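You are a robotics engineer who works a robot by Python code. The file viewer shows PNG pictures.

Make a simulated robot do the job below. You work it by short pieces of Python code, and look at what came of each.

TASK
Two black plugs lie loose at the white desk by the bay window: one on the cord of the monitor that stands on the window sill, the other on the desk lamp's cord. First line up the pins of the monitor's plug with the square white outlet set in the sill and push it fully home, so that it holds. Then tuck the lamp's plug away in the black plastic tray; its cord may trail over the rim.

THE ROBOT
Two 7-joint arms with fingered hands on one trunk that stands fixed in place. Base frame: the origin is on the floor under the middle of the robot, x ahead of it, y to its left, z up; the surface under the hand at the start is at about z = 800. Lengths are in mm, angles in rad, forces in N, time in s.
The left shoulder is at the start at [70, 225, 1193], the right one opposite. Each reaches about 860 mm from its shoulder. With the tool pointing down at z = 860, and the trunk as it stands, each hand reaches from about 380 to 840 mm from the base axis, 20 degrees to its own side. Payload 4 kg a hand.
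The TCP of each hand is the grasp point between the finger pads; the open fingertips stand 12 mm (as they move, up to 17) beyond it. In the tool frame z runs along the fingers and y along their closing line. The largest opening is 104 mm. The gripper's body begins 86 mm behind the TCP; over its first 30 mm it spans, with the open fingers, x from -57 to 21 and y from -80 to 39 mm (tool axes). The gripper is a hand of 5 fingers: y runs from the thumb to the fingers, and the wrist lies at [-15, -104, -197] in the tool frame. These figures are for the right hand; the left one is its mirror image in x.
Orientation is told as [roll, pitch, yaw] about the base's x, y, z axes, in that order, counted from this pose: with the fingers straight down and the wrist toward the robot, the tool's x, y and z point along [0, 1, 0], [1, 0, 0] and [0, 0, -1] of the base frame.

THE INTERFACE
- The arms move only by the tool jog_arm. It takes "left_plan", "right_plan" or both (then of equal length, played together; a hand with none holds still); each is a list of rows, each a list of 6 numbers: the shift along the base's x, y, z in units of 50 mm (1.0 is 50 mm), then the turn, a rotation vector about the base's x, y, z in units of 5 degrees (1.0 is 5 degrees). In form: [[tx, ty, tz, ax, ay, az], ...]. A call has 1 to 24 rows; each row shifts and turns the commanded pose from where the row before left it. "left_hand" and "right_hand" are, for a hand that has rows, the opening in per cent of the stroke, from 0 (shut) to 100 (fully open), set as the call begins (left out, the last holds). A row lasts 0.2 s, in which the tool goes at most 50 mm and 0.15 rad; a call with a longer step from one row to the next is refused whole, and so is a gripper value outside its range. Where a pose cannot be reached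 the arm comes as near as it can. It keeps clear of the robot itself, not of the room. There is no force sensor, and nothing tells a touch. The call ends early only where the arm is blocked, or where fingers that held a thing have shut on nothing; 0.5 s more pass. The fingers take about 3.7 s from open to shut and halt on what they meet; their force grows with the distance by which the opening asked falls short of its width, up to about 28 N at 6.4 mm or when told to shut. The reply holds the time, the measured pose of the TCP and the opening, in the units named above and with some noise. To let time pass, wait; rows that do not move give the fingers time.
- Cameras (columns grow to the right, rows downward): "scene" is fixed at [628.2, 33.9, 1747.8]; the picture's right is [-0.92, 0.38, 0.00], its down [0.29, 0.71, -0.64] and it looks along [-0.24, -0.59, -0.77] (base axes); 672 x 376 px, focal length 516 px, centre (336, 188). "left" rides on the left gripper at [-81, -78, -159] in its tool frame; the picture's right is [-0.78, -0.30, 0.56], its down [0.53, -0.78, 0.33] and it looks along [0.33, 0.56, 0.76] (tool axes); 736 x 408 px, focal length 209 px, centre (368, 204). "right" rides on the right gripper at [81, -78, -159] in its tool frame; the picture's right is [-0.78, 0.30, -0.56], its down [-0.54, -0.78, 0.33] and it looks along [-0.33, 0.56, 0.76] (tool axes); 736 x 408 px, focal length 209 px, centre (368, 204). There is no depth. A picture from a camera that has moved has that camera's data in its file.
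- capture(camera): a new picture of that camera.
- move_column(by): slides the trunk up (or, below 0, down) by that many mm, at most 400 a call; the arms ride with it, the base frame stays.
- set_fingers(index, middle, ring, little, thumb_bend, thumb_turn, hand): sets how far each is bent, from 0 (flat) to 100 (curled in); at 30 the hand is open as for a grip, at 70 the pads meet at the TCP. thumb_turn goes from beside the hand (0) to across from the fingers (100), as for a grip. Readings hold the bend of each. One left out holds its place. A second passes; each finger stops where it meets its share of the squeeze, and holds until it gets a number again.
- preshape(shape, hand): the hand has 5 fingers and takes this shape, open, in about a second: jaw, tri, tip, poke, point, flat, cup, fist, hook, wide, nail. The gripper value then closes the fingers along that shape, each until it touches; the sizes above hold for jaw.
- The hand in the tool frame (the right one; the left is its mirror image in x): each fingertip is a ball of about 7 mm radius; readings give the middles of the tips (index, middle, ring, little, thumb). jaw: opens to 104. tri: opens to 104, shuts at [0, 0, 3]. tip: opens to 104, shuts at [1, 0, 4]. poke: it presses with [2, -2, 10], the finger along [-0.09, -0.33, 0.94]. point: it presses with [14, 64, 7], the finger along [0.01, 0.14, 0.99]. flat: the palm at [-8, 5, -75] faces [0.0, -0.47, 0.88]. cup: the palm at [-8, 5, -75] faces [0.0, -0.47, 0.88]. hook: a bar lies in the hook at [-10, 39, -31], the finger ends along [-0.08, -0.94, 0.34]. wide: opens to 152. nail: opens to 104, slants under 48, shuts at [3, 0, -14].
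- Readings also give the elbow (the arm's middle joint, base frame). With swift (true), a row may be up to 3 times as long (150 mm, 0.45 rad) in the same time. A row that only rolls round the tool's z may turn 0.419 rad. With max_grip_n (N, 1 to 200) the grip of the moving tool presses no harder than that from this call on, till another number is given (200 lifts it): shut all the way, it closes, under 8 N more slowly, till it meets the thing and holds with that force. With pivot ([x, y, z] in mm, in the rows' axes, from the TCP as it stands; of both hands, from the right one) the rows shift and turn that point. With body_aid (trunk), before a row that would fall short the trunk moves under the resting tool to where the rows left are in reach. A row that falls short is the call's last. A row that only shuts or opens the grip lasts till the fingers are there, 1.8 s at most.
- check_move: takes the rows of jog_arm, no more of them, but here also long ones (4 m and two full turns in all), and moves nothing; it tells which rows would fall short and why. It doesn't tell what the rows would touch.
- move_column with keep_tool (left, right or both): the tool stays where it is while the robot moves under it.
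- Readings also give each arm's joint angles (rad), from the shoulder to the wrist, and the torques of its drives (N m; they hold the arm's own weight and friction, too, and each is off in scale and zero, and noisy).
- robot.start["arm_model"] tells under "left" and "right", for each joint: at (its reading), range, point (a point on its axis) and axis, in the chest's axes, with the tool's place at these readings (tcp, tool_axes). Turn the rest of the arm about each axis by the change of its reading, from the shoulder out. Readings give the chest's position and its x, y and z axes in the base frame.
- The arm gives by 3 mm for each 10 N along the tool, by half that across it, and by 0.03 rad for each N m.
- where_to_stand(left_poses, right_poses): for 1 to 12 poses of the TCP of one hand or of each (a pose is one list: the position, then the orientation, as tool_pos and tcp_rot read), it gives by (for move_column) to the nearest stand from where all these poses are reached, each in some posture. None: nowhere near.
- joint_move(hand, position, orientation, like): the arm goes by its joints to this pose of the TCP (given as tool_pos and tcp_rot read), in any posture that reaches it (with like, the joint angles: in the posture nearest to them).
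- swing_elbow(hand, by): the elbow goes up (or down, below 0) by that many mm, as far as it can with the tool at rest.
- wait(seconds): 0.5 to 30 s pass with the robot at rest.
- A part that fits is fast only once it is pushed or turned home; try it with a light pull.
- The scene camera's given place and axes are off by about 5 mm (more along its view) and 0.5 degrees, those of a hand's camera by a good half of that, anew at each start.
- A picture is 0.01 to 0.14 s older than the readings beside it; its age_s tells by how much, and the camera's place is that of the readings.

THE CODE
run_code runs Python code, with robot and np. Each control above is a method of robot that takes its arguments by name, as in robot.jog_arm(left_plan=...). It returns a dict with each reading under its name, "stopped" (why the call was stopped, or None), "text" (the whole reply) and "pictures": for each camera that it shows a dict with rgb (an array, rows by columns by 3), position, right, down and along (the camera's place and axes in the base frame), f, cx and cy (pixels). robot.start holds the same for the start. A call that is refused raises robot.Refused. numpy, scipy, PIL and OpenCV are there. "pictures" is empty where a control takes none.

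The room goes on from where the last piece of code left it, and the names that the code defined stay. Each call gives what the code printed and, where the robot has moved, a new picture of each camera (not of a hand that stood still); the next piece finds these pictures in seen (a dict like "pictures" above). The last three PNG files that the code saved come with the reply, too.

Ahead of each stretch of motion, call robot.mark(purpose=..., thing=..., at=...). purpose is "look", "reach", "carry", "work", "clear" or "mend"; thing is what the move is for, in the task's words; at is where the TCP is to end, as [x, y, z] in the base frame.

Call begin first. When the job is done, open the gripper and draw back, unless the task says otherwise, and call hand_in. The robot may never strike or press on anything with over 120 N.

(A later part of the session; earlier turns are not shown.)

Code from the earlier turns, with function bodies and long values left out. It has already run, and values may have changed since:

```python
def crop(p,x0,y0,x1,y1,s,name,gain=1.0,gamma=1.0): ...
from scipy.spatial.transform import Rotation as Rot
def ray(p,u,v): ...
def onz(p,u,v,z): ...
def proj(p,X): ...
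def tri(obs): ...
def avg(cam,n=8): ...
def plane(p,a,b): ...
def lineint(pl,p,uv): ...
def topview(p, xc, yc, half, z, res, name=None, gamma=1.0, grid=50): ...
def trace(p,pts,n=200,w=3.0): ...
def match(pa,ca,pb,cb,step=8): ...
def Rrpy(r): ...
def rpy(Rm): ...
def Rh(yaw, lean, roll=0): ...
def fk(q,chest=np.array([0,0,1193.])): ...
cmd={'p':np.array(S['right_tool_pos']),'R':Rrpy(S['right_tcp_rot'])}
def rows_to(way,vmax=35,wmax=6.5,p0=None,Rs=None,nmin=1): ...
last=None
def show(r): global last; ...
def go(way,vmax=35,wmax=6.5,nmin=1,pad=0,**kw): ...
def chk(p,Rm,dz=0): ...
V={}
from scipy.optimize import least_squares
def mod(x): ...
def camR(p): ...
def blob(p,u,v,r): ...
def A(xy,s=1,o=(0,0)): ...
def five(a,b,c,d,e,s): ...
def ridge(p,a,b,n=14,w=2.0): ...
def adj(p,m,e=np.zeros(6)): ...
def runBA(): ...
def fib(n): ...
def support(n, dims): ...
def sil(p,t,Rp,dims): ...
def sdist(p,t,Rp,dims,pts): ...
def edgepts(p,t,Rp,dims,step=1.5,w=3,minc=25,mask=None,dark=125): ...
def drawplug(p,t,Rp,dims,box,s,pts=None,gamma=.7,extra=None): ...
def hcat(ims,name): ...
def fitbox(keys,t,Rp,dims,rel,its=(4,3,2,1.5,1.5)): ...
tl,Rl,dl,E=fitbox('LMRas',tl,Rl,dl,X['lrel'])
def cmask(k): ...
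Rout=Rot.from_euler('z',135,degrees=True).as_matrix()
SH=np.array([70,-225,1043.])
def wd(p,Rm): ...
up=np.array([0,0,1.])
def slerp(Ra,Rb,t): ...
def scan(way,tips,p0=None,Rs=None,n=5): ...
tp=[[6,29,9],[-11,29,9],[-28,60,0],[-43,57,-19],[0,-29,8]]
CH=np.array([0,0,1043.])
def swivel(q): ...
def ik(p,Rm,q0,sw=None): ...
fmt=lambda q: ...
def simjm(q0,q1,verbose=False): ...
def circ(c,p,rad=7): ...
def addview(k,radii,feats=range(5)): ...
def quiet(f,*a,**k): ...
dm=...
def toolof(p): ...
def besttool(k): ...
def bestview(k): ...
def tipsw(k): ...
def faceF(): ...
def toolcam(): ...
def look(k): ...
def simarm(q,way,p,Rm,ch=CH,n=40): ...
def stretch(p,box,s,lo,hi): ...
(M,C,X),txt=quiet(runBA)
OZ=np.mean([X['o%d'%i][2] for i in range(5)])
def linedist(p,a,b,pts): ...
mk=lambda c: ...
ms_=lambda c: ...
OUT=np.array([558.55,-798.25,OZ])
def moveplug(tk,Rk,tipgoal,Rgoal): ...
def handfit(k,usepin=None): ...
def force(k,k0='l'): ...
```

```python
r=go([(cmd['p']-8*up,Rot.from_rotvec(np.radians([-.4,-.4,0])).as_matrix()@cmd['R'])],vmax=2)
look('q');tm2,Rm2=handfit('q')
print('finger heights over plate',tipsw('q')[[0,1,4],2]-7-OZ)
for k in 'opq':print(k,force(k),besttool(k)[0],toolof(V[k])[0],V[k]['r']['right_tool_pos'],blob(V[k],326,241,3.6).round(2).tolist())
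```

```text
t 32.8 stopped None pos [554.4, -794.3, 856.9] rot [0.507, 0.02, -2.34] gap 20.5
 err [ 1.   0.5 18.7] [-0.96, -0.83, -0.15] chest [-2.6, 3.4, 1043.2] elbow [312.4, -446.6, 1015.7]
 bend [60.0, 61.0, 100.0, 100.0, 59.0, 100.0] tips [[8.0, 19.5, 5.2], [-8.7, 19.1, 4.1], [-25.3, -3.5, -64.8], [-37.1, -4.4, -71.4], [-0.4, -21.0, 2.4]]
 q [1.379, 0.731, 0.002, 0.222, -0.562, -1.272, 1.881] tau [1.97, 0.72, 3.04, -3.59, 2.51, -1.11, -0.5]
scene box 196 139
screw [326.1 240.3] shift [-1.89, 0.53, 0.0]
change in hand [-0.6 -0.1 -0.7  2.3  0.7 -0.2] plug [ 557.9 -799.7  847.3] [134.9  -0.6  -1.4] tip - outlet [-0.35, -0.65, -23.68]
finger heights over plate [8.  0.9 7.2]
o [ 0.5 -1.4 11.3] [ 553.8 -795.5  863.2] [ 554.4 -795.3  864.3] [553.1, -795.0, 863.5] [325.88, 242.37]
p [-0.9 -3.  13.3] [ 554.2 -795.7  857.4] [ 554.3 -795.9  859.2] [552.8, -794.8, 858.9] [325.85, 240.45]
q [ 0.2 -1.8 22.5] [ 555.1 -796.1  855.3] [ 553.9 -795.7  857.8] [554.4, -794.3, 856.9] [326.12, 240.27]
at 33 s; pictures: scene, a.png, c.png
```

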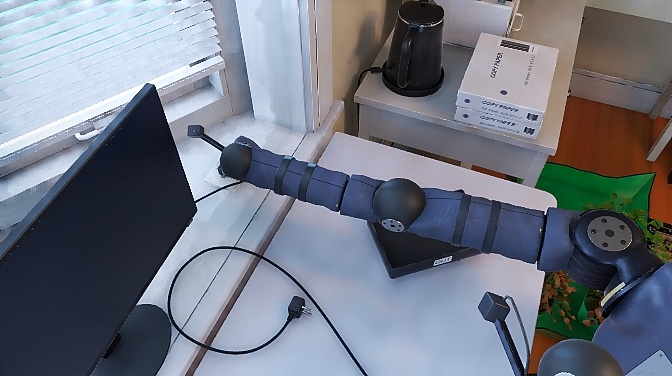

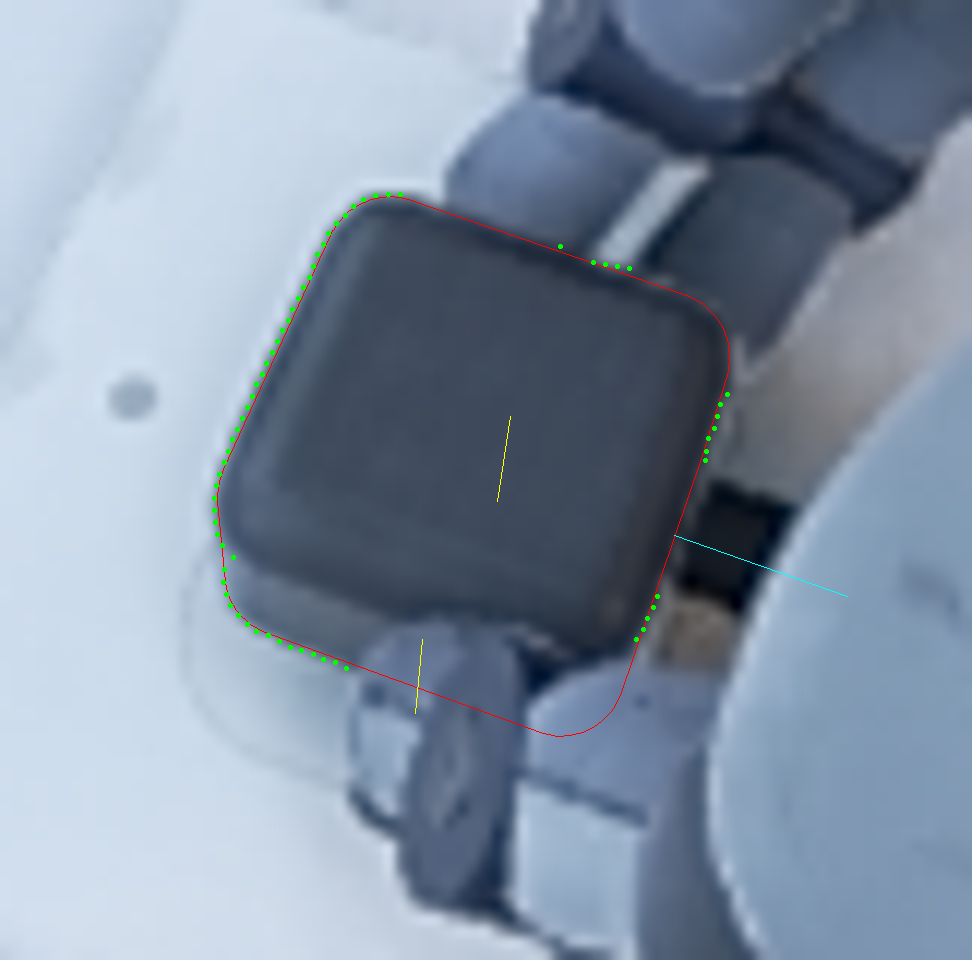

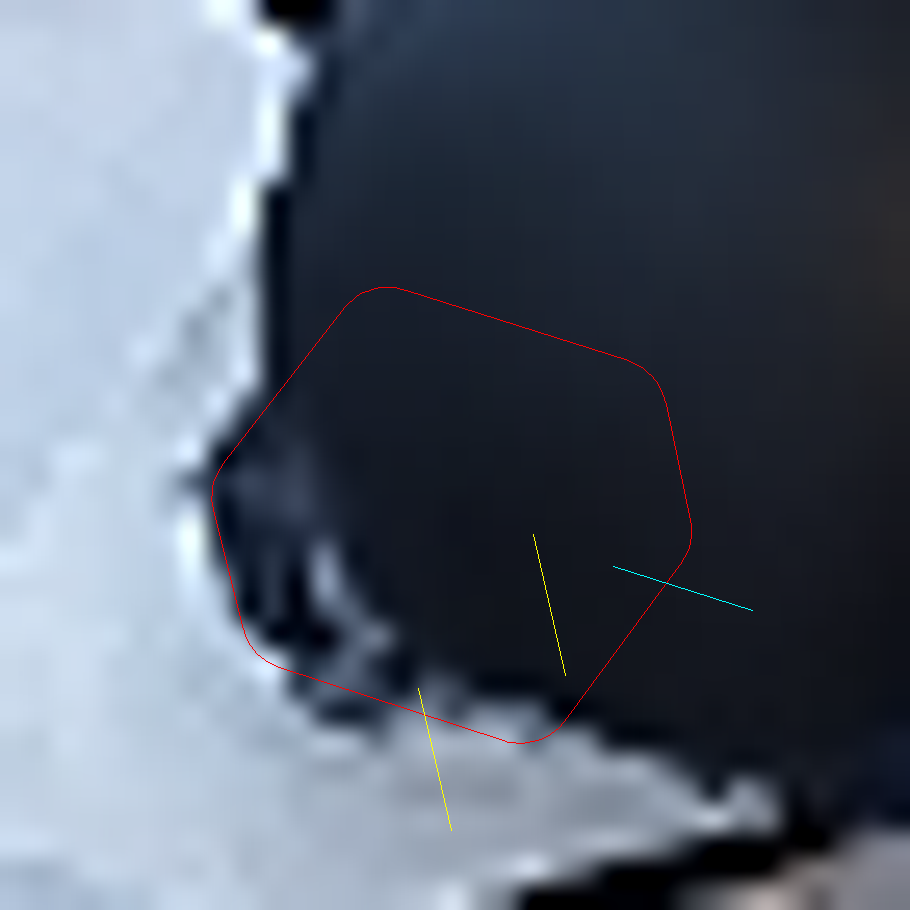

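```python
print(cmd['p'])
p=cmd['p'].copy();p[2]=863.5
r=go([(p,cmd['R'])],vmax=5)
look('r');tm2,Rm2=handfit('r')
for k in 'pqr':print(k,force(k),besttool(k)[0],toolof(V[k])[0],V[k]['r']['right_tool_pos'],blob(V[k],326,241,3.6).round(2).tolist())
```

```text
[ 553.4 -794.8  838.2]
t 34.3 stopped None pos [554.4, -795.7, 859.8] rot [0.478, 0.023, -2.343] gap 19.6
 err [ 1.  -0.9 -3.7] [0.32, 0.24, -0.28] chest [0.2, -2.5, 1042.6] elbow [315.3, -444.6, 1010.7]
 bend [60.0, 60.0, 100.0, 100.0, 59.0, 100.0] tips [[8.0, 19.5, 5.2], [-10.5, 18.2, 4.9], [-25.3, -3.5, -64.8], [-37.1, -4.4, -71.4], [-2.3, -20.4, 2.6]]
 q [1.361, 0.731, 0.01, 0.288, -0.548, -1.335, 1.843] tau [14.64, 2.99, -0.63, 9.24, -1.9, 0.75, 0.31]
scene box 196 138
screw [326.1 240.5] shift [-0.34, 0.27, 0.0]
change in hand [-0.9  0.1 -1.8  2.3 -0.   0.4] plug [ 558.2 -797.9  851.5] [135.4  -1.6  -2. ] tip - outlet [-0.18, 1.79, -19.39]
p [-0.9 -3.  13.3] [ 554.2 -795.7  857.4] [ 554.3 -795.9  859.2] [552.8, -794.8, 858.9] [325.85, 240.45]
q [ 0.2 -1.8 22.5] [ 555.1 -796.1  855.3] [ 553.9 -795.7  857.8] [554.4, -794.3, 856.9] [326.12, 240.27]
r [ 0.6 -2.9 -6.3] [ 554.4 -794.4  860.9] [ 555.2 -794.8  859.9] [554.4, -795.7, 859.8] [326.11, 240.48]
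at 34 s; pictures: scene, left, a.png, c.png
```

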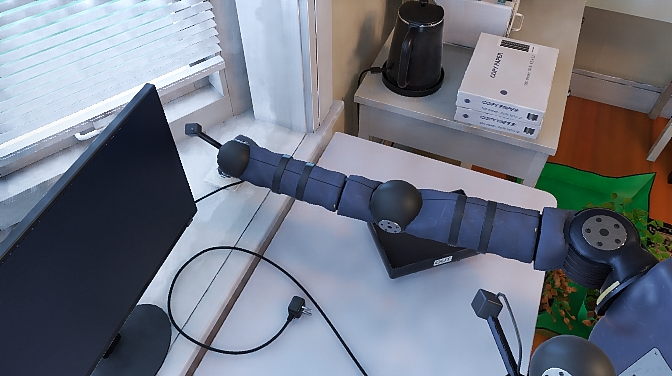

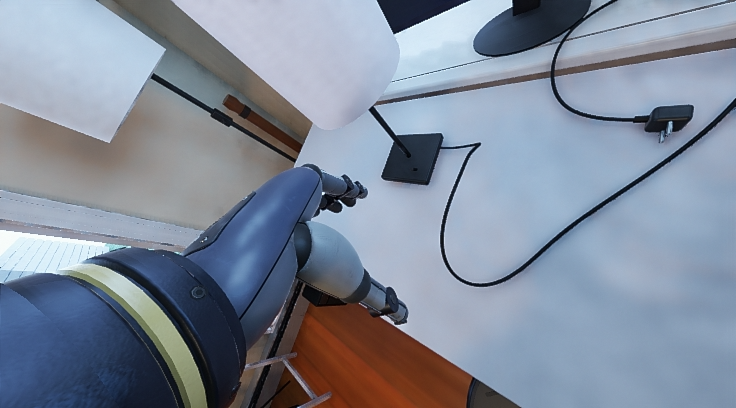

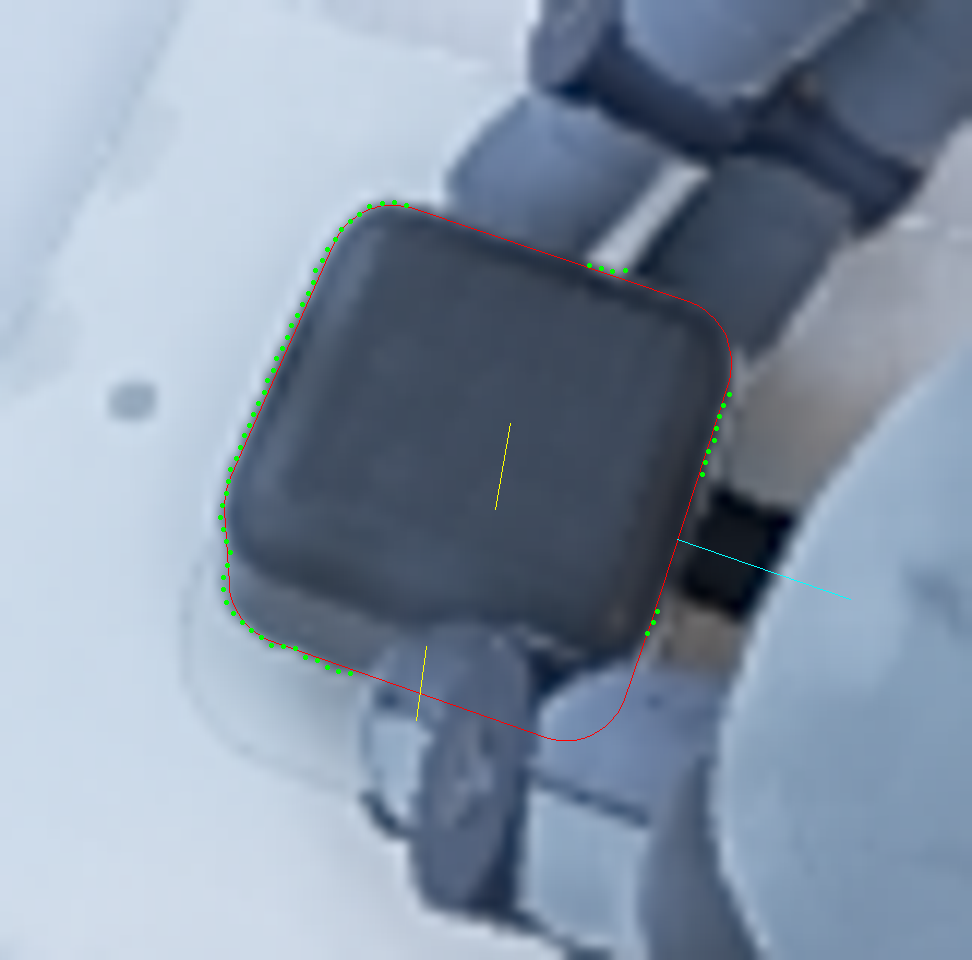

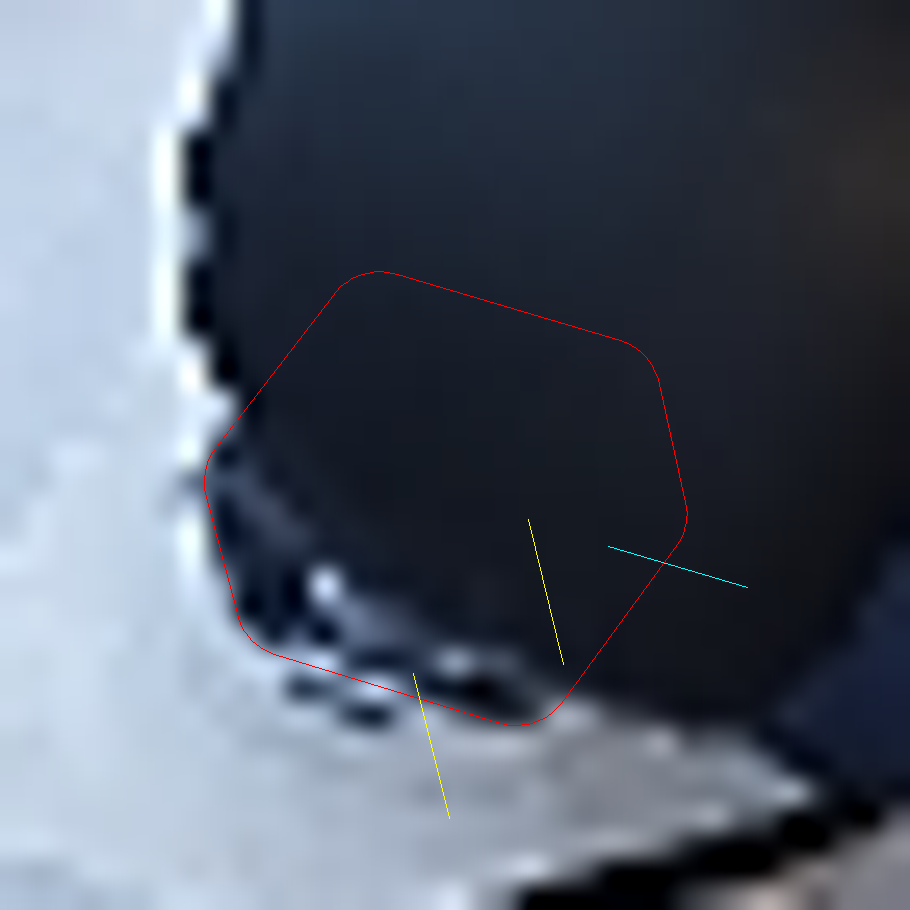

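```python
ex=np.array([.707,.707,0]);ez=np.array([.707,-.707,0])
Rlg=Rh(-58,0);plg=tl+5*ex+np.array([0,0,6.])
Rtr=Rh(-85,0);ptr=np.array([195,-485,826.])
for d1,d2 in [(100,80),(130,90),(150,100),(200,80)]:
    ch=CH+[0,0,d1];p0=np.array([553.4,-794.8,859+d1])
    w=[(np.array([500,-640,859+d1*.8]),slerp(cmd['R'],Rlg,.6)),(plg+50*up,Rlg),(plg,Rlg)]
    o=simarm(last['right_joint angles'],w,p0,cmd['R'],ch,20);print(d1,d2)
    for q,P in o: print('  ',fmt(q),'elbow',P[3],'wrist',P[5])
    ch=ch+[0,0,d2];w2=[(np.r_[ptr[:2],plg[2]+d2-20],Rtr),(ptr,Rtr)]
    for q,P in simarm(o[-1][0],w2,plg+d2*up,Rlg,ch,20): print('     ',fmt(q),'elbow',P[3],'wrist',P[5])
scan(w[:2],tp,p0,cmd['R'])
```

```text
100 80
   [0.76, 0.73, 0.2, 1.19, -0.26, -1.65, 1.37] elbow [ 250.3 -449.   980.5] wrist [ 492.4 -581.4 1123.3]
   [0.5, 0.74, 0.27, 1.58, -0.05, -1.78, 1.06] elbow [ 201.8 -450.7  941.1] wrist [ 443.9 -523.7 1121.7]
   [0.43, 0.64, 0.14, 1.78, -0.01, -1.87, 0.99] elbow [ 197.8 -424.5  912.8] wrist [ 448.7 -432.1 1095.9]
   [0.44, 0.54, -0.05, 1.87, 0.01, -1.92, 0.93] elbow [ 208.1 -393.2  894.5] wrist [ 458.9 -342.2 1070.6]
   [0.39, 0.53, -0.06, 1.85, -0.01, -1.86, 0.96] elbow [ 196.5 -390.1  886.4] wrist [ 458.9 -342.2 1045.6]
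   [0.34, 0.52, -0.06, 1.82, -0.02, -1.79, 0.98] elbow [ 185.8 -386.8  879.3] wrist [ 458.9 -342.2 1020.6]
      [-0.16, 0.53, 0.26, 2.26, -0.03, -1.92, 1.11] elbow [  43.6 -395.6  941.3] wrist [ 313.6 -359.6 1090.6]
      [-0.68, 0.29, 0.68, 2.52, 0.03, -1.77, 1.15] elbow [-115.4 -331.9  971.1] wrist [ 170.9 -382.2 1080.6]
      [-0.7, 0.25, 0.63, 2.46, -0.03, -1.67, 1.18] elbow [-122.4 -319.3  971.3] wrist [ 170.9 -382.2 1051.9]
      [-0.71, 0.22, 0.58, 2.39, -0.08, -1.58, 1.2] elbow [-126.4 -309.   970.7] wrist [ 170.9 -382.2 1023.3]
130 90
   [0.75, 0.73, 0.21, 1.18, -0.25, -1.65, 1.37] elbow [ 249.5 -448.6 1009.1] wrist [ 492.4 -581.4 1150.3]
   [0.49, 0.73, 0.27, 1.58, -0.05, -1.77, 1.07] elbow [ 199.6 -449.8  968.6] wrist [ 443.9 -523.7 1145.7]
   [0.4, 0.63, 0.14, 1.77, -0.01, -1.83, 1.01] elbow [ 190.2 -421.1  935.9] wrist [ 448.7 -432.1 1107.9]
   [0.38, 0.52, -0.05, 1.84, -0.01, -1.84, 0.96] elbow [ 194.4 -388.6  914.4] wrist [ 458.9 -342.2 1070.6]
   [0.34, 0.51, -0.06, 1.81, -0.03, -1.78, 0.98] elbow [ 183.9 -385.2  907.6] wrist [ 458.9 -342.2 1045.6]
   [0.3, 0.5, -0.07, 1.78, -0.04, -1.71, 1.01] elbow [ 174.6 -381.7  901.7] wrist [ 458.9 -342.2 1020.6]
      [-0.21, 0.51, 0.23, 2.21, -0.05, -1.83, 1.15] elbow [  29.1 -389.4  979.3] wrist [ 313.6 -359.6 1100.6]
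      [-0.73, 0.29, 0.61, 2.45, -0.01, -1.67, 1.23] elbow [-127.1 -330.8 1019.7] wrist [ 170.9 -382.2 1090.6]
      [-0.74, 0.26, 0.55, 2.37, -0.07, -1.56, 1.26] elbow [-130.9 -319.5 1018.1] wrist [ 170.9 -382.2 1056.9]
      [-0.74, 0.23, 0.5, 2.28, -0.13, -1.47, 1.29] elbow [-131.2 -310.4 1015. ] wrist [ 170.9 -382.2 1023.3]
150 100
   [0.75, 0.73, 0.21, 1.18, -0.25, -1.64, 1.38] elbow [ 249.  -448.4 1028.3] wrist [ 492.4 -581.4 1168.3]
   [0.48, 0.73, 0.27, 1.58, -0.05, -1.76, 1.07] elbow [ 198.1 -449.2  987. ] wrist [ 443.9 -523.7 1161.7]
   [0.37, 0.62, 0.14, 1.76, -0.02, -1.8, 1.02] elbow [ 185.3 -418.8  951.7] wrist [ 448.7 -432.1 1115.9]
   [0.34, 0.51, -0.06, 1.82, -0.03, -1.79, 0.98] elbow [ 186.  -385.3  928.5] wrist [ 458.9 -342.2 1070.6]
   [0.31, 0.5, -0.06, 1.79, -0.04, -1.73, 1.0] elbow [ 176.4 -381.8  922.4] wrist [ 458.9 -342.2 1045.6]
   [0.27, 0.49, -0.07, 1.75, -0.06, -1.66, 1.02] elbow [ 168.1 -378.1  917.2] wrist [ 458.9 -342.2 1020.6]
      [-0.24, 0.5, 0.22, 2.18, -0.07, -1.77, 1.18] elbow [  21.4 -385.4 1008.2] wrist [ 313.6 -359.6 1110.6]
      [-0.75, 0.3, 0.56, 2.4, -0.04, -1.61, 1.27] elbow [-131.9 -331.1 1053.7] wrist [ 170.9 -382.2 1100.6]
      [-0.75, 0.26, 0.5, 2.3, -0.1, -1.49, 1.31] elbow [-133.3 -320.1 1050.3] wrist [ 170.9 -382.2 1061.9]
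      [-0.74, 0.24, 0.44, 2.19, -0.16, -1.39, 1.34] elbow [-130.8 -311.3 1045. ] wrist [ 170.9 -382.2 1023.3]
200 80
   [0.74, 0.73, 0.21, 1.18, -0.25, -1.63, 1.38] elbow [ 247.7 -447.8 1076.1] wrist [ 492.4 -581.4 1213.3]
   [0.46, 0.72, 0.28, 1.57, -0.05, -1.74, 1.09] elbow [ 194.4 -447.6 1033. ] wrist [ 443.9 -523.7 1201.7]
   [0.32, 0.6, 0.14, 1.73, -0.03, -1.73, 1.05] elbow [ 174.  -413.   992.1] wrist [ 448.7 -432.1 1135.9]
   [0.27, 0.48, -0.07, 1.75, -0.06, -1.66, 1.02] elbow [ 168.2 -376.5  966.4] wrist [ 458.9 -342.2 1070.6]
   [0.25, 0.47, -0.08, 1.7, -0.08, -1.59, 1.04] elbow [ 161.3 -372.6  961.9] wrist [ 458.9 -342.2 1045.6]
   [0.23, 0.46, -0.09, 1.65, -0.1, -1.53, 1.06] elbow [ 155.7 -368.5  958.1] wrist [ 458.9 -342.2 1020.6]
      [-0.28, 0.47, 0.17, 2.07, -0.12, -1.62, 1.24] elbow [   8.3 -375.9 1035.6] wrist [ 313.6 -359.6 1090.6]
      [-0.78, 0.31, 0.46, 2.27, -0.11, -1.47, 1.38] elbow [-135.7 -332.8 1087.8] wrist [ 170.9 -382.2 1080.6]
      [-0.76, 0.29, 0.42, 2.19, -0.15, -1.39, 1.41] elbow [-133.2 -326.6 1082.9] wrist [ 170.9 -382.2 1051.9]
      [-0.74, 0.27, 0.38, 2.1, -0.19, -1.32, 1.43] elbow [-128.9 -321.1 1077.1] wrist [ 170.9 -382.2 1023.3]
[ 542.7 -763.8 1051. ] wrist 629 cord 146 mon 48 low 1032
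[ 532.  -732.9 1043. ] wrist 595 cord 143 mon 32 low 1025
[ 521.4 -701.9 1035. ] wrist 563 cord 149 mon 41 low 1018
[ 510.7 -671.  1027. ] wrist 532 cord 149 mon 69 low 1010
[ 500. -640. 1019.] wrist 504 cord 153 mon 105 low 1002
[ 505.4 -596.6  989.9] wrist 477 cord 142 mon 118 low 973
[ 510.8 -553.1  960.7] wrist 452 cord 136 mon 112 low 944
[ 516.2 -509.7  931.6] wrist 432 cord 137 mon 123 low 915
[ 521.6 -466.2  902.5] wrist 417 cord 146 mon 144 low 887
[ 527.  -422.8  873.4] wrist 407 cord 165 mon 168 low 857
at 34 s; pictures: none, as the robot has not moved
```

```python
robot.mark(purpose="clear",thing="the monitor's plug",at=[553,-795,1009])
p=cmd['p'].copy();p[2]=859.5
r=go([(p,cmd['R'])],pad=2,right_hand=47)
if r['right_finger_gap']>42:
    V['t']=avg('right',10);V['t']['r']=r
    r=robot.move_column(by=150);cmd['p']=cmd['p']+150*up;show(r)
    Ct=adj(bestview('t'),M['R']);CH=CH+150*up;SH=SH+150*up
    V['u']=avg('right',10);V['u']['r']=r;Cu=adj(bestview('u'),M['R'])
    home=OUT+12.5*up
    drawplug(Ct,home,Rout,dm,(315,207,396,287),12).save('a.png')
    u,v=proj(Cu,home).astype(int);drawplug(Cu,home,Rout,dm,(u-40,v-40,u+40,v+40),12).save('b.png')
```

```text
t 35.4 stopped None pos [555.3, -793.9, 860.1] rot [0.486, 0.023, -2.344] gap 46.9
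 err [1.9 0.9 0.6] [-0.0, -0.09, -0.35] chest [1.0, -0.3, 1043.4] elbow [316.5, -446.1, 1010.6]
 bend [51.0, 51.0, 99.0, 100.0, 54.0, 100.0] tips [[7.8, 31.5, 4.6], [-8.9, 32.2, 4.4], [-24.9, -6.3, -61.0], [-36.5, -6.4, -66.4], [-0.5, -33.0, 3.5]]
 q [1.375, 0.73, 0.005, 0.262, -0.555, -1.321, 1.855] tau [12.16, 2.66, 0.01, 7.32, -1.17, 0.42, 0.09]
t 38.1 stopped None pos [554.9, -793.8, 1008.8] rot [0.485, 0.022, -2.348] gap 48.7
 err [ 1.5  1.  -0.7] [-0.0, -0.01, -0.58] chest [0.9, 0.0, 1194.0] elbow [313.6, -445.9, 1164.7]
 bend [51.0, 51.0, 95.0, 97.0, 51.0, 100.0] tips [[7.8, 31.5, 4.6], [-7.9, 31.5, 4.4], [-25.1, -6.5, -56.9], [-37.7, -8.0, -62.0], [-0.4, -32.2, 2.7]]
 q [1.368, 0.733, -0.012, 0.267, -0.534, -1.323, 1.861] tau [13.17, 2.25, 0.09, 7.24, -1.27, 0.41, 0.08]
at 38 s; pictures: scene, right, left, a.png, b.png
```

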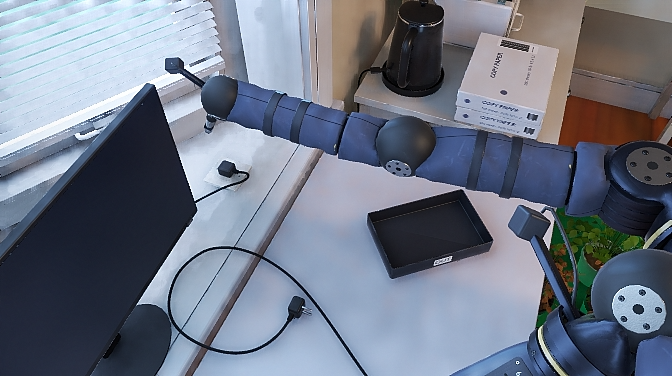

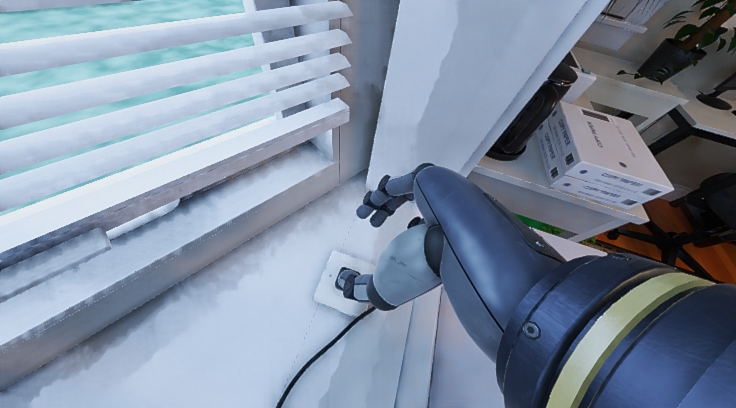

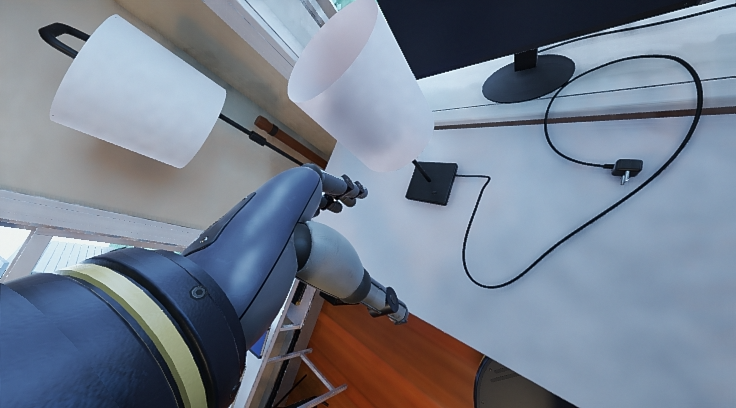

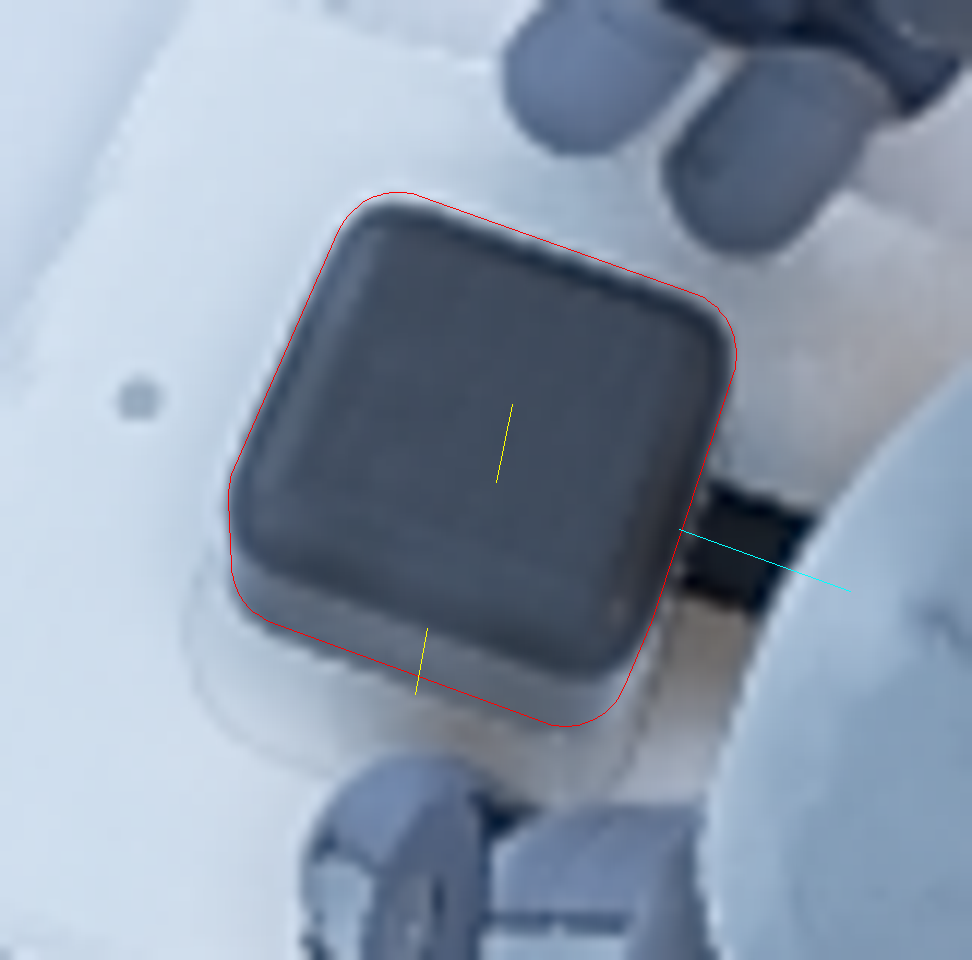

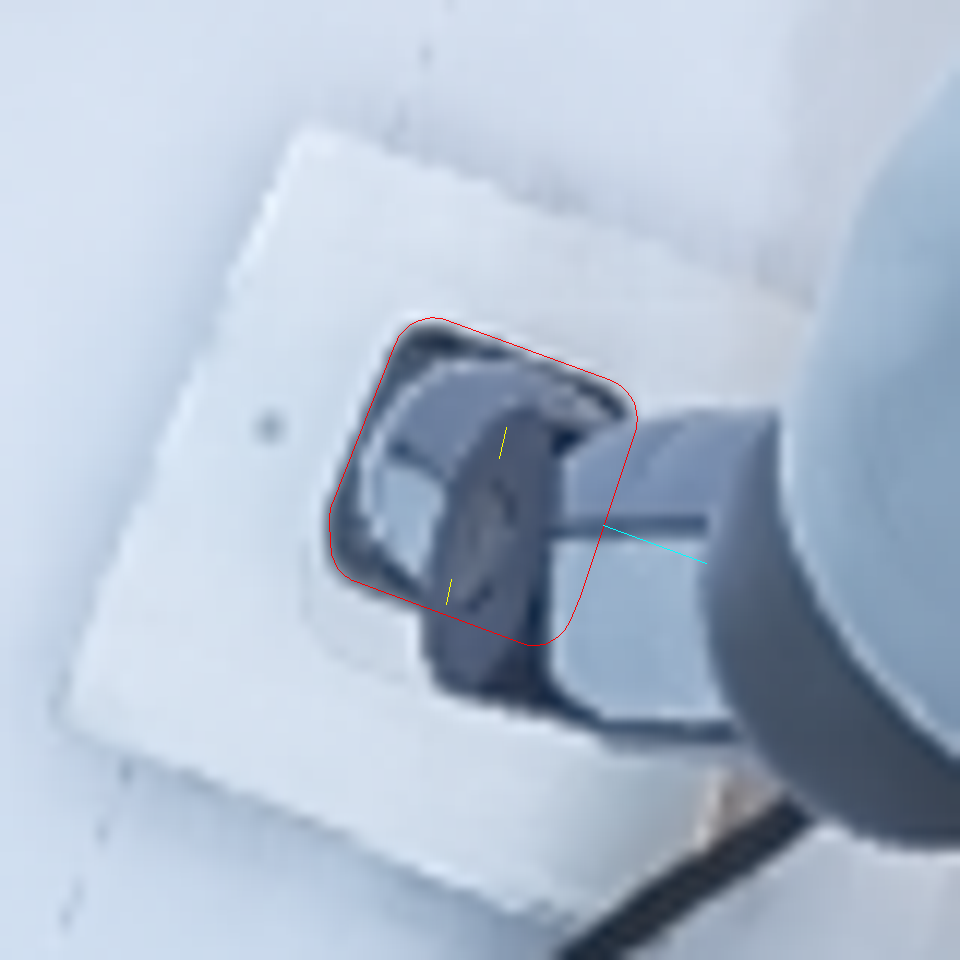

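```python
Su=adj(avg('scene',6),M['S']);drawplug(Su,home,Rout,dm,(207,148,255,190),20).save('c.png')
E_=edgepts(Su,home,Rout,dm,1,1.2,mask=lambda c:c[0]>233 and 167<c[1]<175,dark=160)
print('height over home',least_squares(lambda x:sdist(Su,home+x[0]*up,Rout,dm,E_)-x[1],[0,0],loss='soft_l1',f_scale=.3).x)
plg=tl+5.5*ex+np.array([0,0,6.])
robot.mark(purpose="reach",thing="the lamp's plug",at=[float(a) for a in plg])
w=[(np.array([480,-650,965.]),slerp(cmd['R'],Rlg,.6)),(plg+50*up,Rlg)]
print(robot.check_move(right_plan=rows_to(w))['text'])
r=go(w,vmax=32)
V['v']=avg('right',8);V['v']['r']=r;Cv=adj(bestview('v'),M['R'])
goal=np.array([[7.8,20,4],[-8.5,20,4],[0,-20,3]])@Rlg.T+plg
drawplug(Cv,tl,Rl,dm,(280,190,410,320),8,extra=[circ(x,Cv) for x in goal]).save('a.png')
```

```text
height over home [-0.3 -0. ]
every row is in reach
right fingertips at the last pose, as now bent (base frame): [[551.0, -445.0, 870.0], [538.0, -454.0, 870.0], [503.0, -429.0, 930.0], [492.0, -435.0, 936.0], [511.0, -395.0, 871.0]]
t 41.9 stopped None pos [528.1, -420.0, 874.0] rot [0.002, -0.005, -1.02] gap 48.7
 err [0.7 2.5 0.6] [-0.18, -0.25, -0.44] chest [0.3, 0.2, 1192.2] elbow [186.9, -389.7, 930.9]
 bend [51.0, 51.0, 95.0, 96.0, 51.0, 100.0] tips [[7.8, 31.5, 4.6], [-7.9, 31.5, 4.4], [-25.1, -6.5, -56.9], [-37.7, -8.0, -62.0], [-0.4, -32.2, 2.7]]
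 q [0.351, 0.522, -0.079, 1.822, -0.023, -1.799, 1.002] tau [8.2, 6.78, 4.42, 5.56, -0.88, 0.57, 0.12]
at 42 s; pictures: scene, right, c.png, a.png
```

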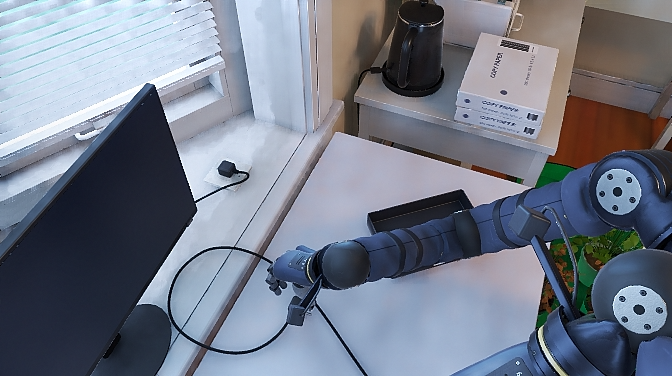

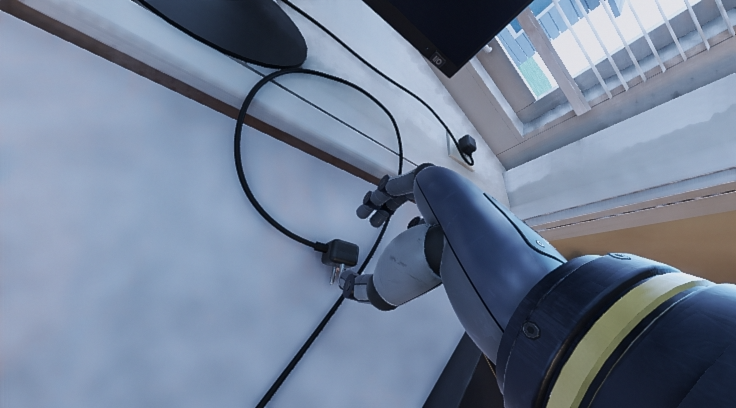

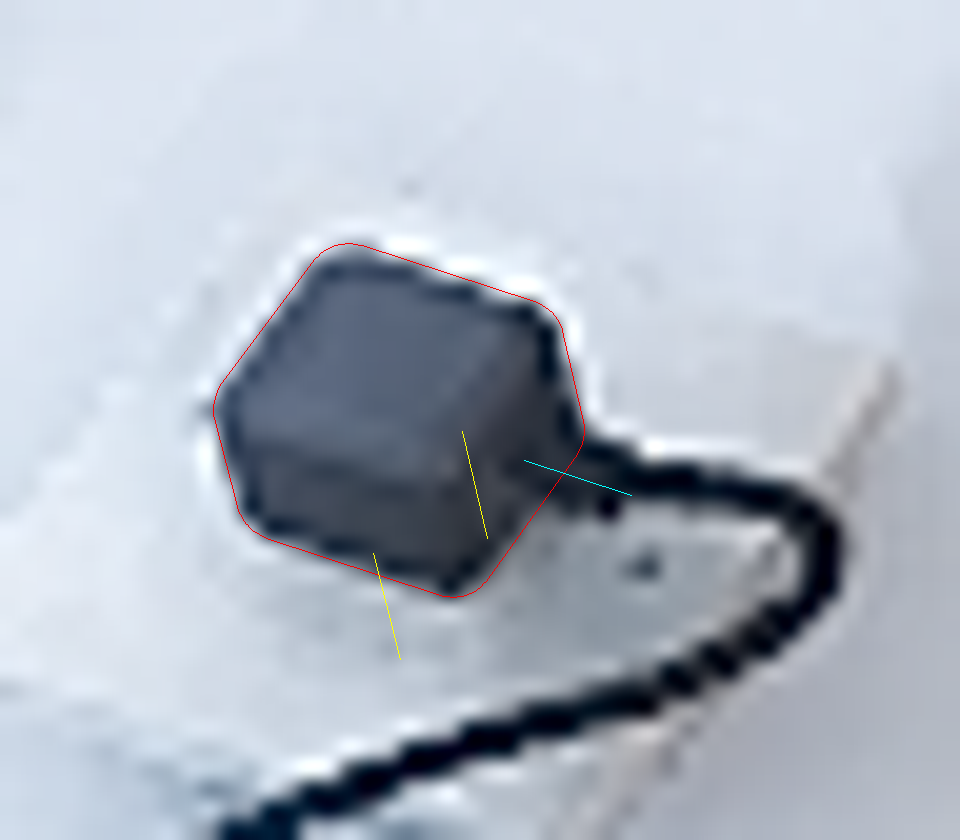

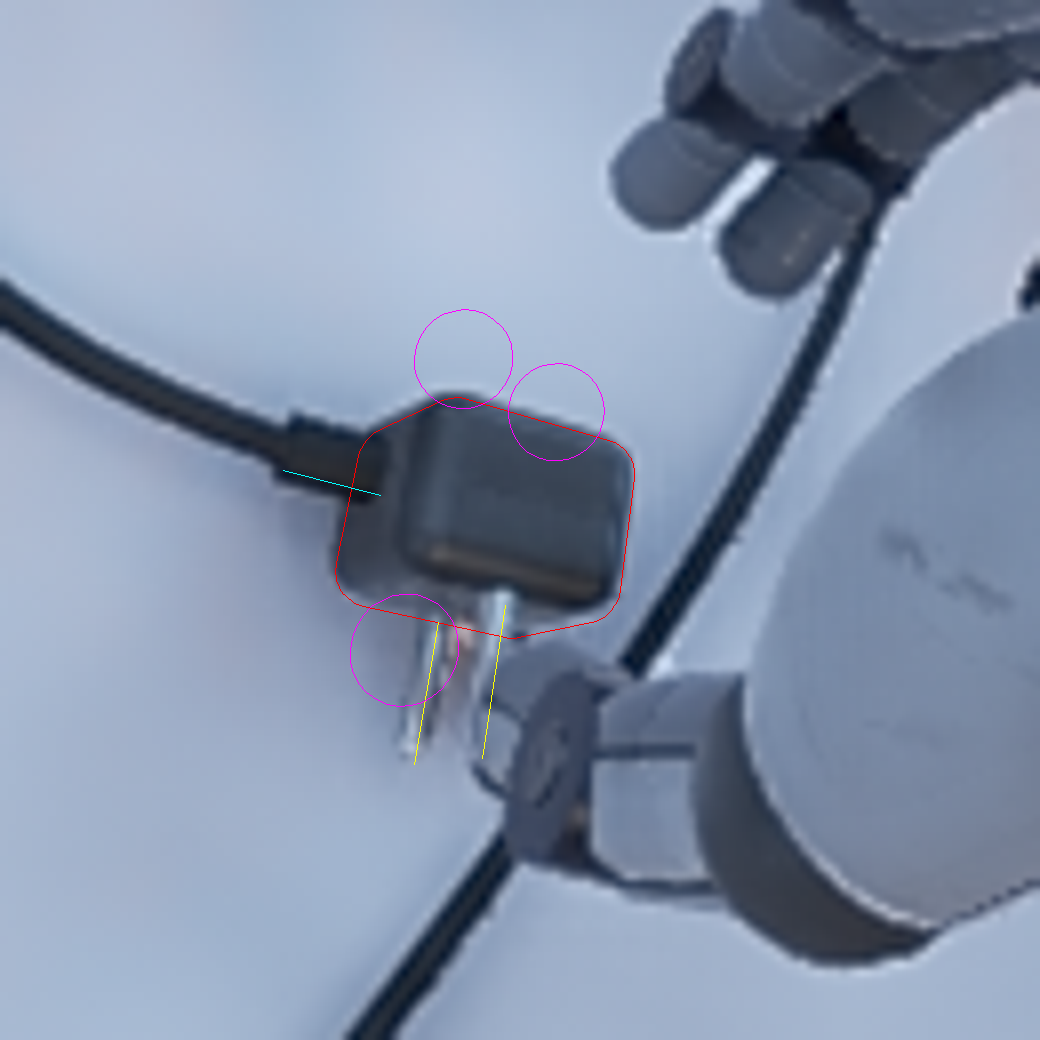

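```python
print(besttool('v')[0]-cmd['p'])
plg=plg+[.3,-1.0,0]
r=go([(plg+15*up,Rlg),(plg,Rlg)],vmax=9)
V['w']=avg('right',8);V['w']['r']=r;Cw=adj(bestview('w'),M['R'])
tl2=tl+.8*ex+.8*ez
print((tipsw('w')[[0,1,4]]-tl2)@Rl)
drawplug(Cw,tl2,Rl,dm,(300,180,430,310),8,extra=[circ(x,Cw) for x in tipsw('w')[[0,1,4]]]).save('a.png')
```

```text
[1.5 2.3 1.1]
t 43.6 stopped None pos [527.7, -423.0, 822.3] rot [0.002, -0.001, -1.007] gap 48.7
 err [ 0.   0.5 -1.1] [0.01, -0.13, 0.3] chest [0.3, 0.2, 1192.2] elbow [168.0, -381.0, 918.6]
 bend [51.0, 51.0, 95.0, 96.0, 51.0, 100.0] tips [[7.8, 31.5, 4.6], [-7.9, 31.5, 4.4], [-25.1, -6.5, -56.9], [-37.7, -8.0, -62.0], [-0.4, -32.2, 2.7]]
 q [0.274, 0.497, -0.084, 1.751, -0.051, -1.66, 1.037] tau [8.58, 6.79, 4.23, 6.51, -1.06, 0.41, 0.1]
[[  5.9   1.7  32.2]
 [ -9.4   1.8  28.8]
 [ 12.1   3.3 -31.7]]
at 44 s; pictures: scene, right, a.png
```

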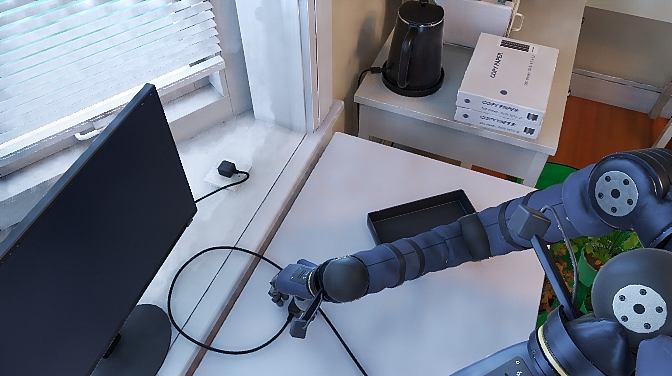

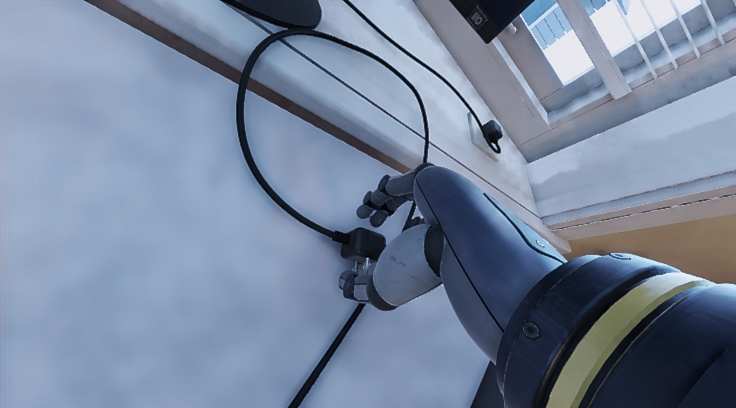

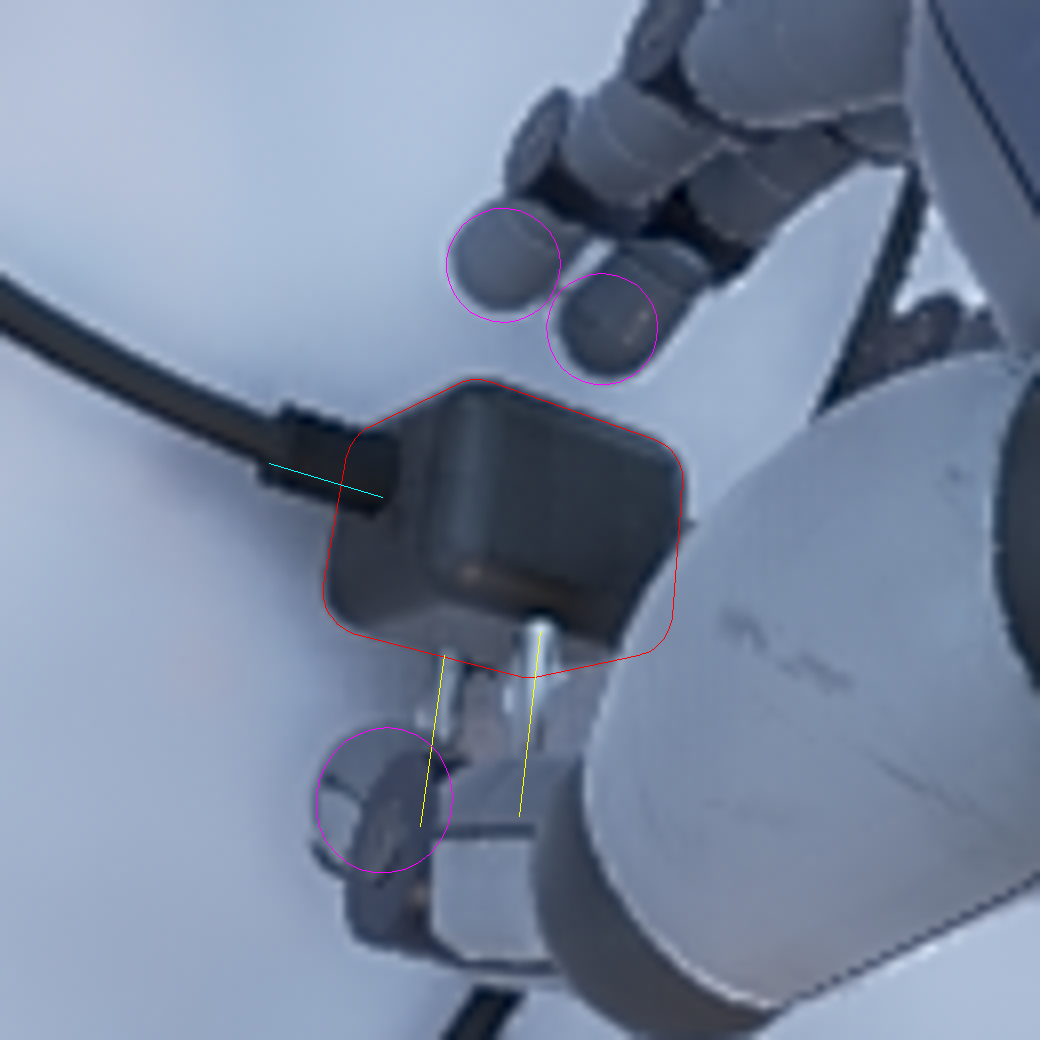

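```python
r=robot.jog_arm(right_plan=[[0.]*6]*2,right_hand=0,max_grip_n=15);show(r)
V['x']=avg('right',8);V['x']['r']=r;Cx=adj(bestview('x'),M['R'])
drawplug(Cx,tl2,Rl,dm,(300,180,430,310),8,extra=[circ(x,Cx) for x in tipsw('x')[[0,1,4]]]).save('a.png')
print('tray',[onz(C['s'],*uv,843) for uv in [(367.5,213.5),(390,271),(493,240),(462,189.5)]])
```

```text
t 45.7 stopped None pos [527.0, -422.2, 824.2] rot [0.002, -0.003, -1.007] gap 19.4
 err [-0.7  1.3  0.8] [-0.08, -0.19, 0.3] chest [0.3, 0.3, 1192.2] elbow [168.0, -381.0, 918.6]
 bend [64.0, 63.0, 100.0, 100.0, 60.0, 100.0] tips [[9.3, 14.3, 2.8], [-8.3, 17.1, 4.3], [-23.1, -6.9, -62.4], [-35.5, -7.2, -68.1], [0.1, -21.1, 2.8]]
 q [0.276, 0.497, -0.084, 1.751, -0.051, -1.662, 1.035] tau [8.31, 6.38, 4.58, 5.96, -1.03, 0.52, 0.21]
tray [array([ 309.6, -563.5,  843. ]), array([ 328.1, -416.4,  843. ]), array([  96.6, -400.4,  843. ]), array([  84.5, -543. ,  843. ])]
at 46 s; pictures: scene, right, a.png
```

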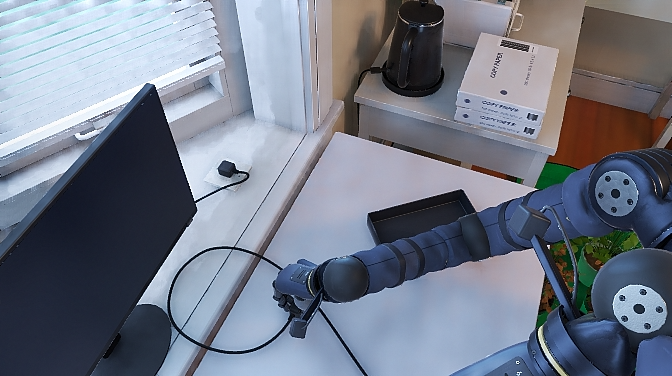

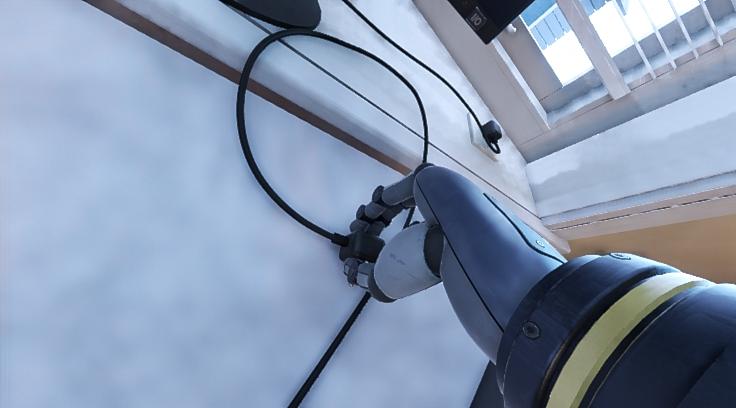

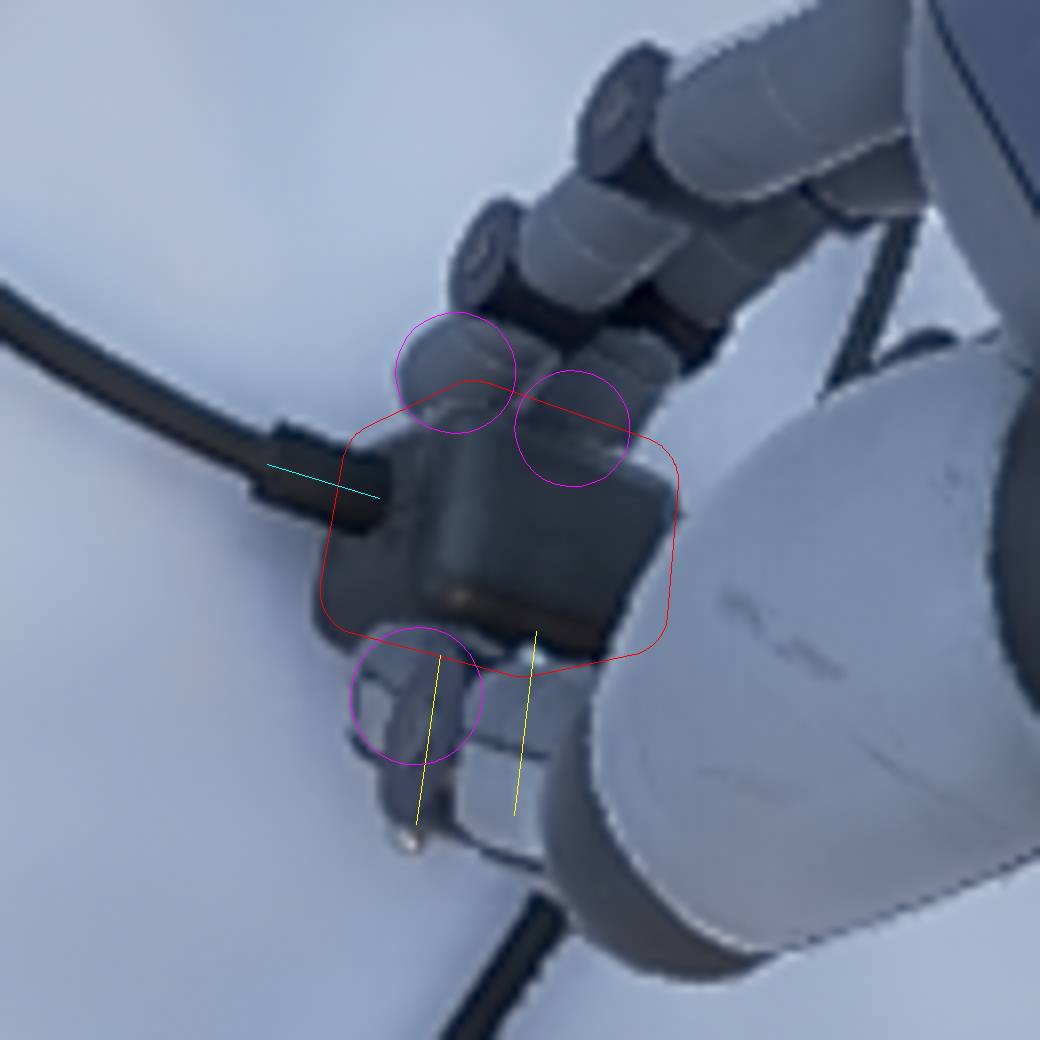

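```python
ptr=np.array([190,-482,827.])
robot.mark(purpose="carry",thing="the lamp's plug",at=[float(a) for a in ptr])
r=robot.move_column(by=100);cmd['p']=cmd['p']+100*up;show(r);CH=CH+100*up;SH=SH+100*up
w=[(np.array([225,-478,905.]),Rh(-82,0)),(ptr+50*up,Rtr)]
t_=robot.check_move(right_plan=rows_to(w+[(ptr,Rtr)]))['text'];print(t_)
if r['right_finger_gap']>12 and t_.startswith('every'):
    r=go(w,vmax=22)
    V['y']=avg('right',8);V['y']['r']=r;Cy=adj(bestview('y'),M['R'])
    crop(Cy,0,0,736,408,2,'a.png',gamma=.6)
```

```text
t 47.5 stopped None pos [528.9, -422.8, 922.6] rot [0.001, -0.001, -1.007] gap 19.3
 err [ 1.2  0.7 -0.8] [-0.02, -0.08, 0.3] chest [0.6, -0.7, 1293.7] elbow [167.6, -381.1, 1020.6]
 bend [64.0, 63.0, 100.0, 100.0, 60.0, 100.0] tips [[9.3, 14.3, 2.8], [-8.3, 17.1, 4.3], [-25.1, -5.4, -64.8], [-36.9, -6.2, -69.5], [0.1, -21.1, 2.8]]
 q [0.276, 0.501, -0.091, 1.747, -0.047, -1.66, 1.042] tau [8.38, 6.64, 4.62, 6.56, -1.16, 0.56, 0.16]
every row is in reach
right fingertips at the last pose, as now bent (base frame): [[201.0, -494.0, 824.0], [184.0, -498.0, 824.0], [165.0, -478.0, 893.0], [153.0, -478.0, 898.0], [189.0, -460.0, 825.0]]
t 51.6 stopped None pos [187.2, -479.4, 879.0] rot [0.001, -0.005, -1.489] gap 18.6
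 err [-2.8  2.6  2. ] [-0.28, -0.08, -0.31] chest [0.3, -1.5, 1293.5] elbow [-141.8, -322.7, 1059.4]
 bend [64.0, 63.0, 100.0, 100.0, 60.0, 100.0] tips [[9.3, 14.3, 2.8], [-7.8, 15.8, 3.6], [-25.4, -2.9, -64.7], [-36.9, -6.2, -69.5], [1.3, -21.3, 3.8]]
 q [-0.787, 0.269, 0.51, 2.36, -0.094, -1.522, 1.323] tau [-4.14, 4.68, 4.89, 6.56, -1.21, 0.36, 0.11]
at 52 s; pictures: scene, right, left, a.png
```

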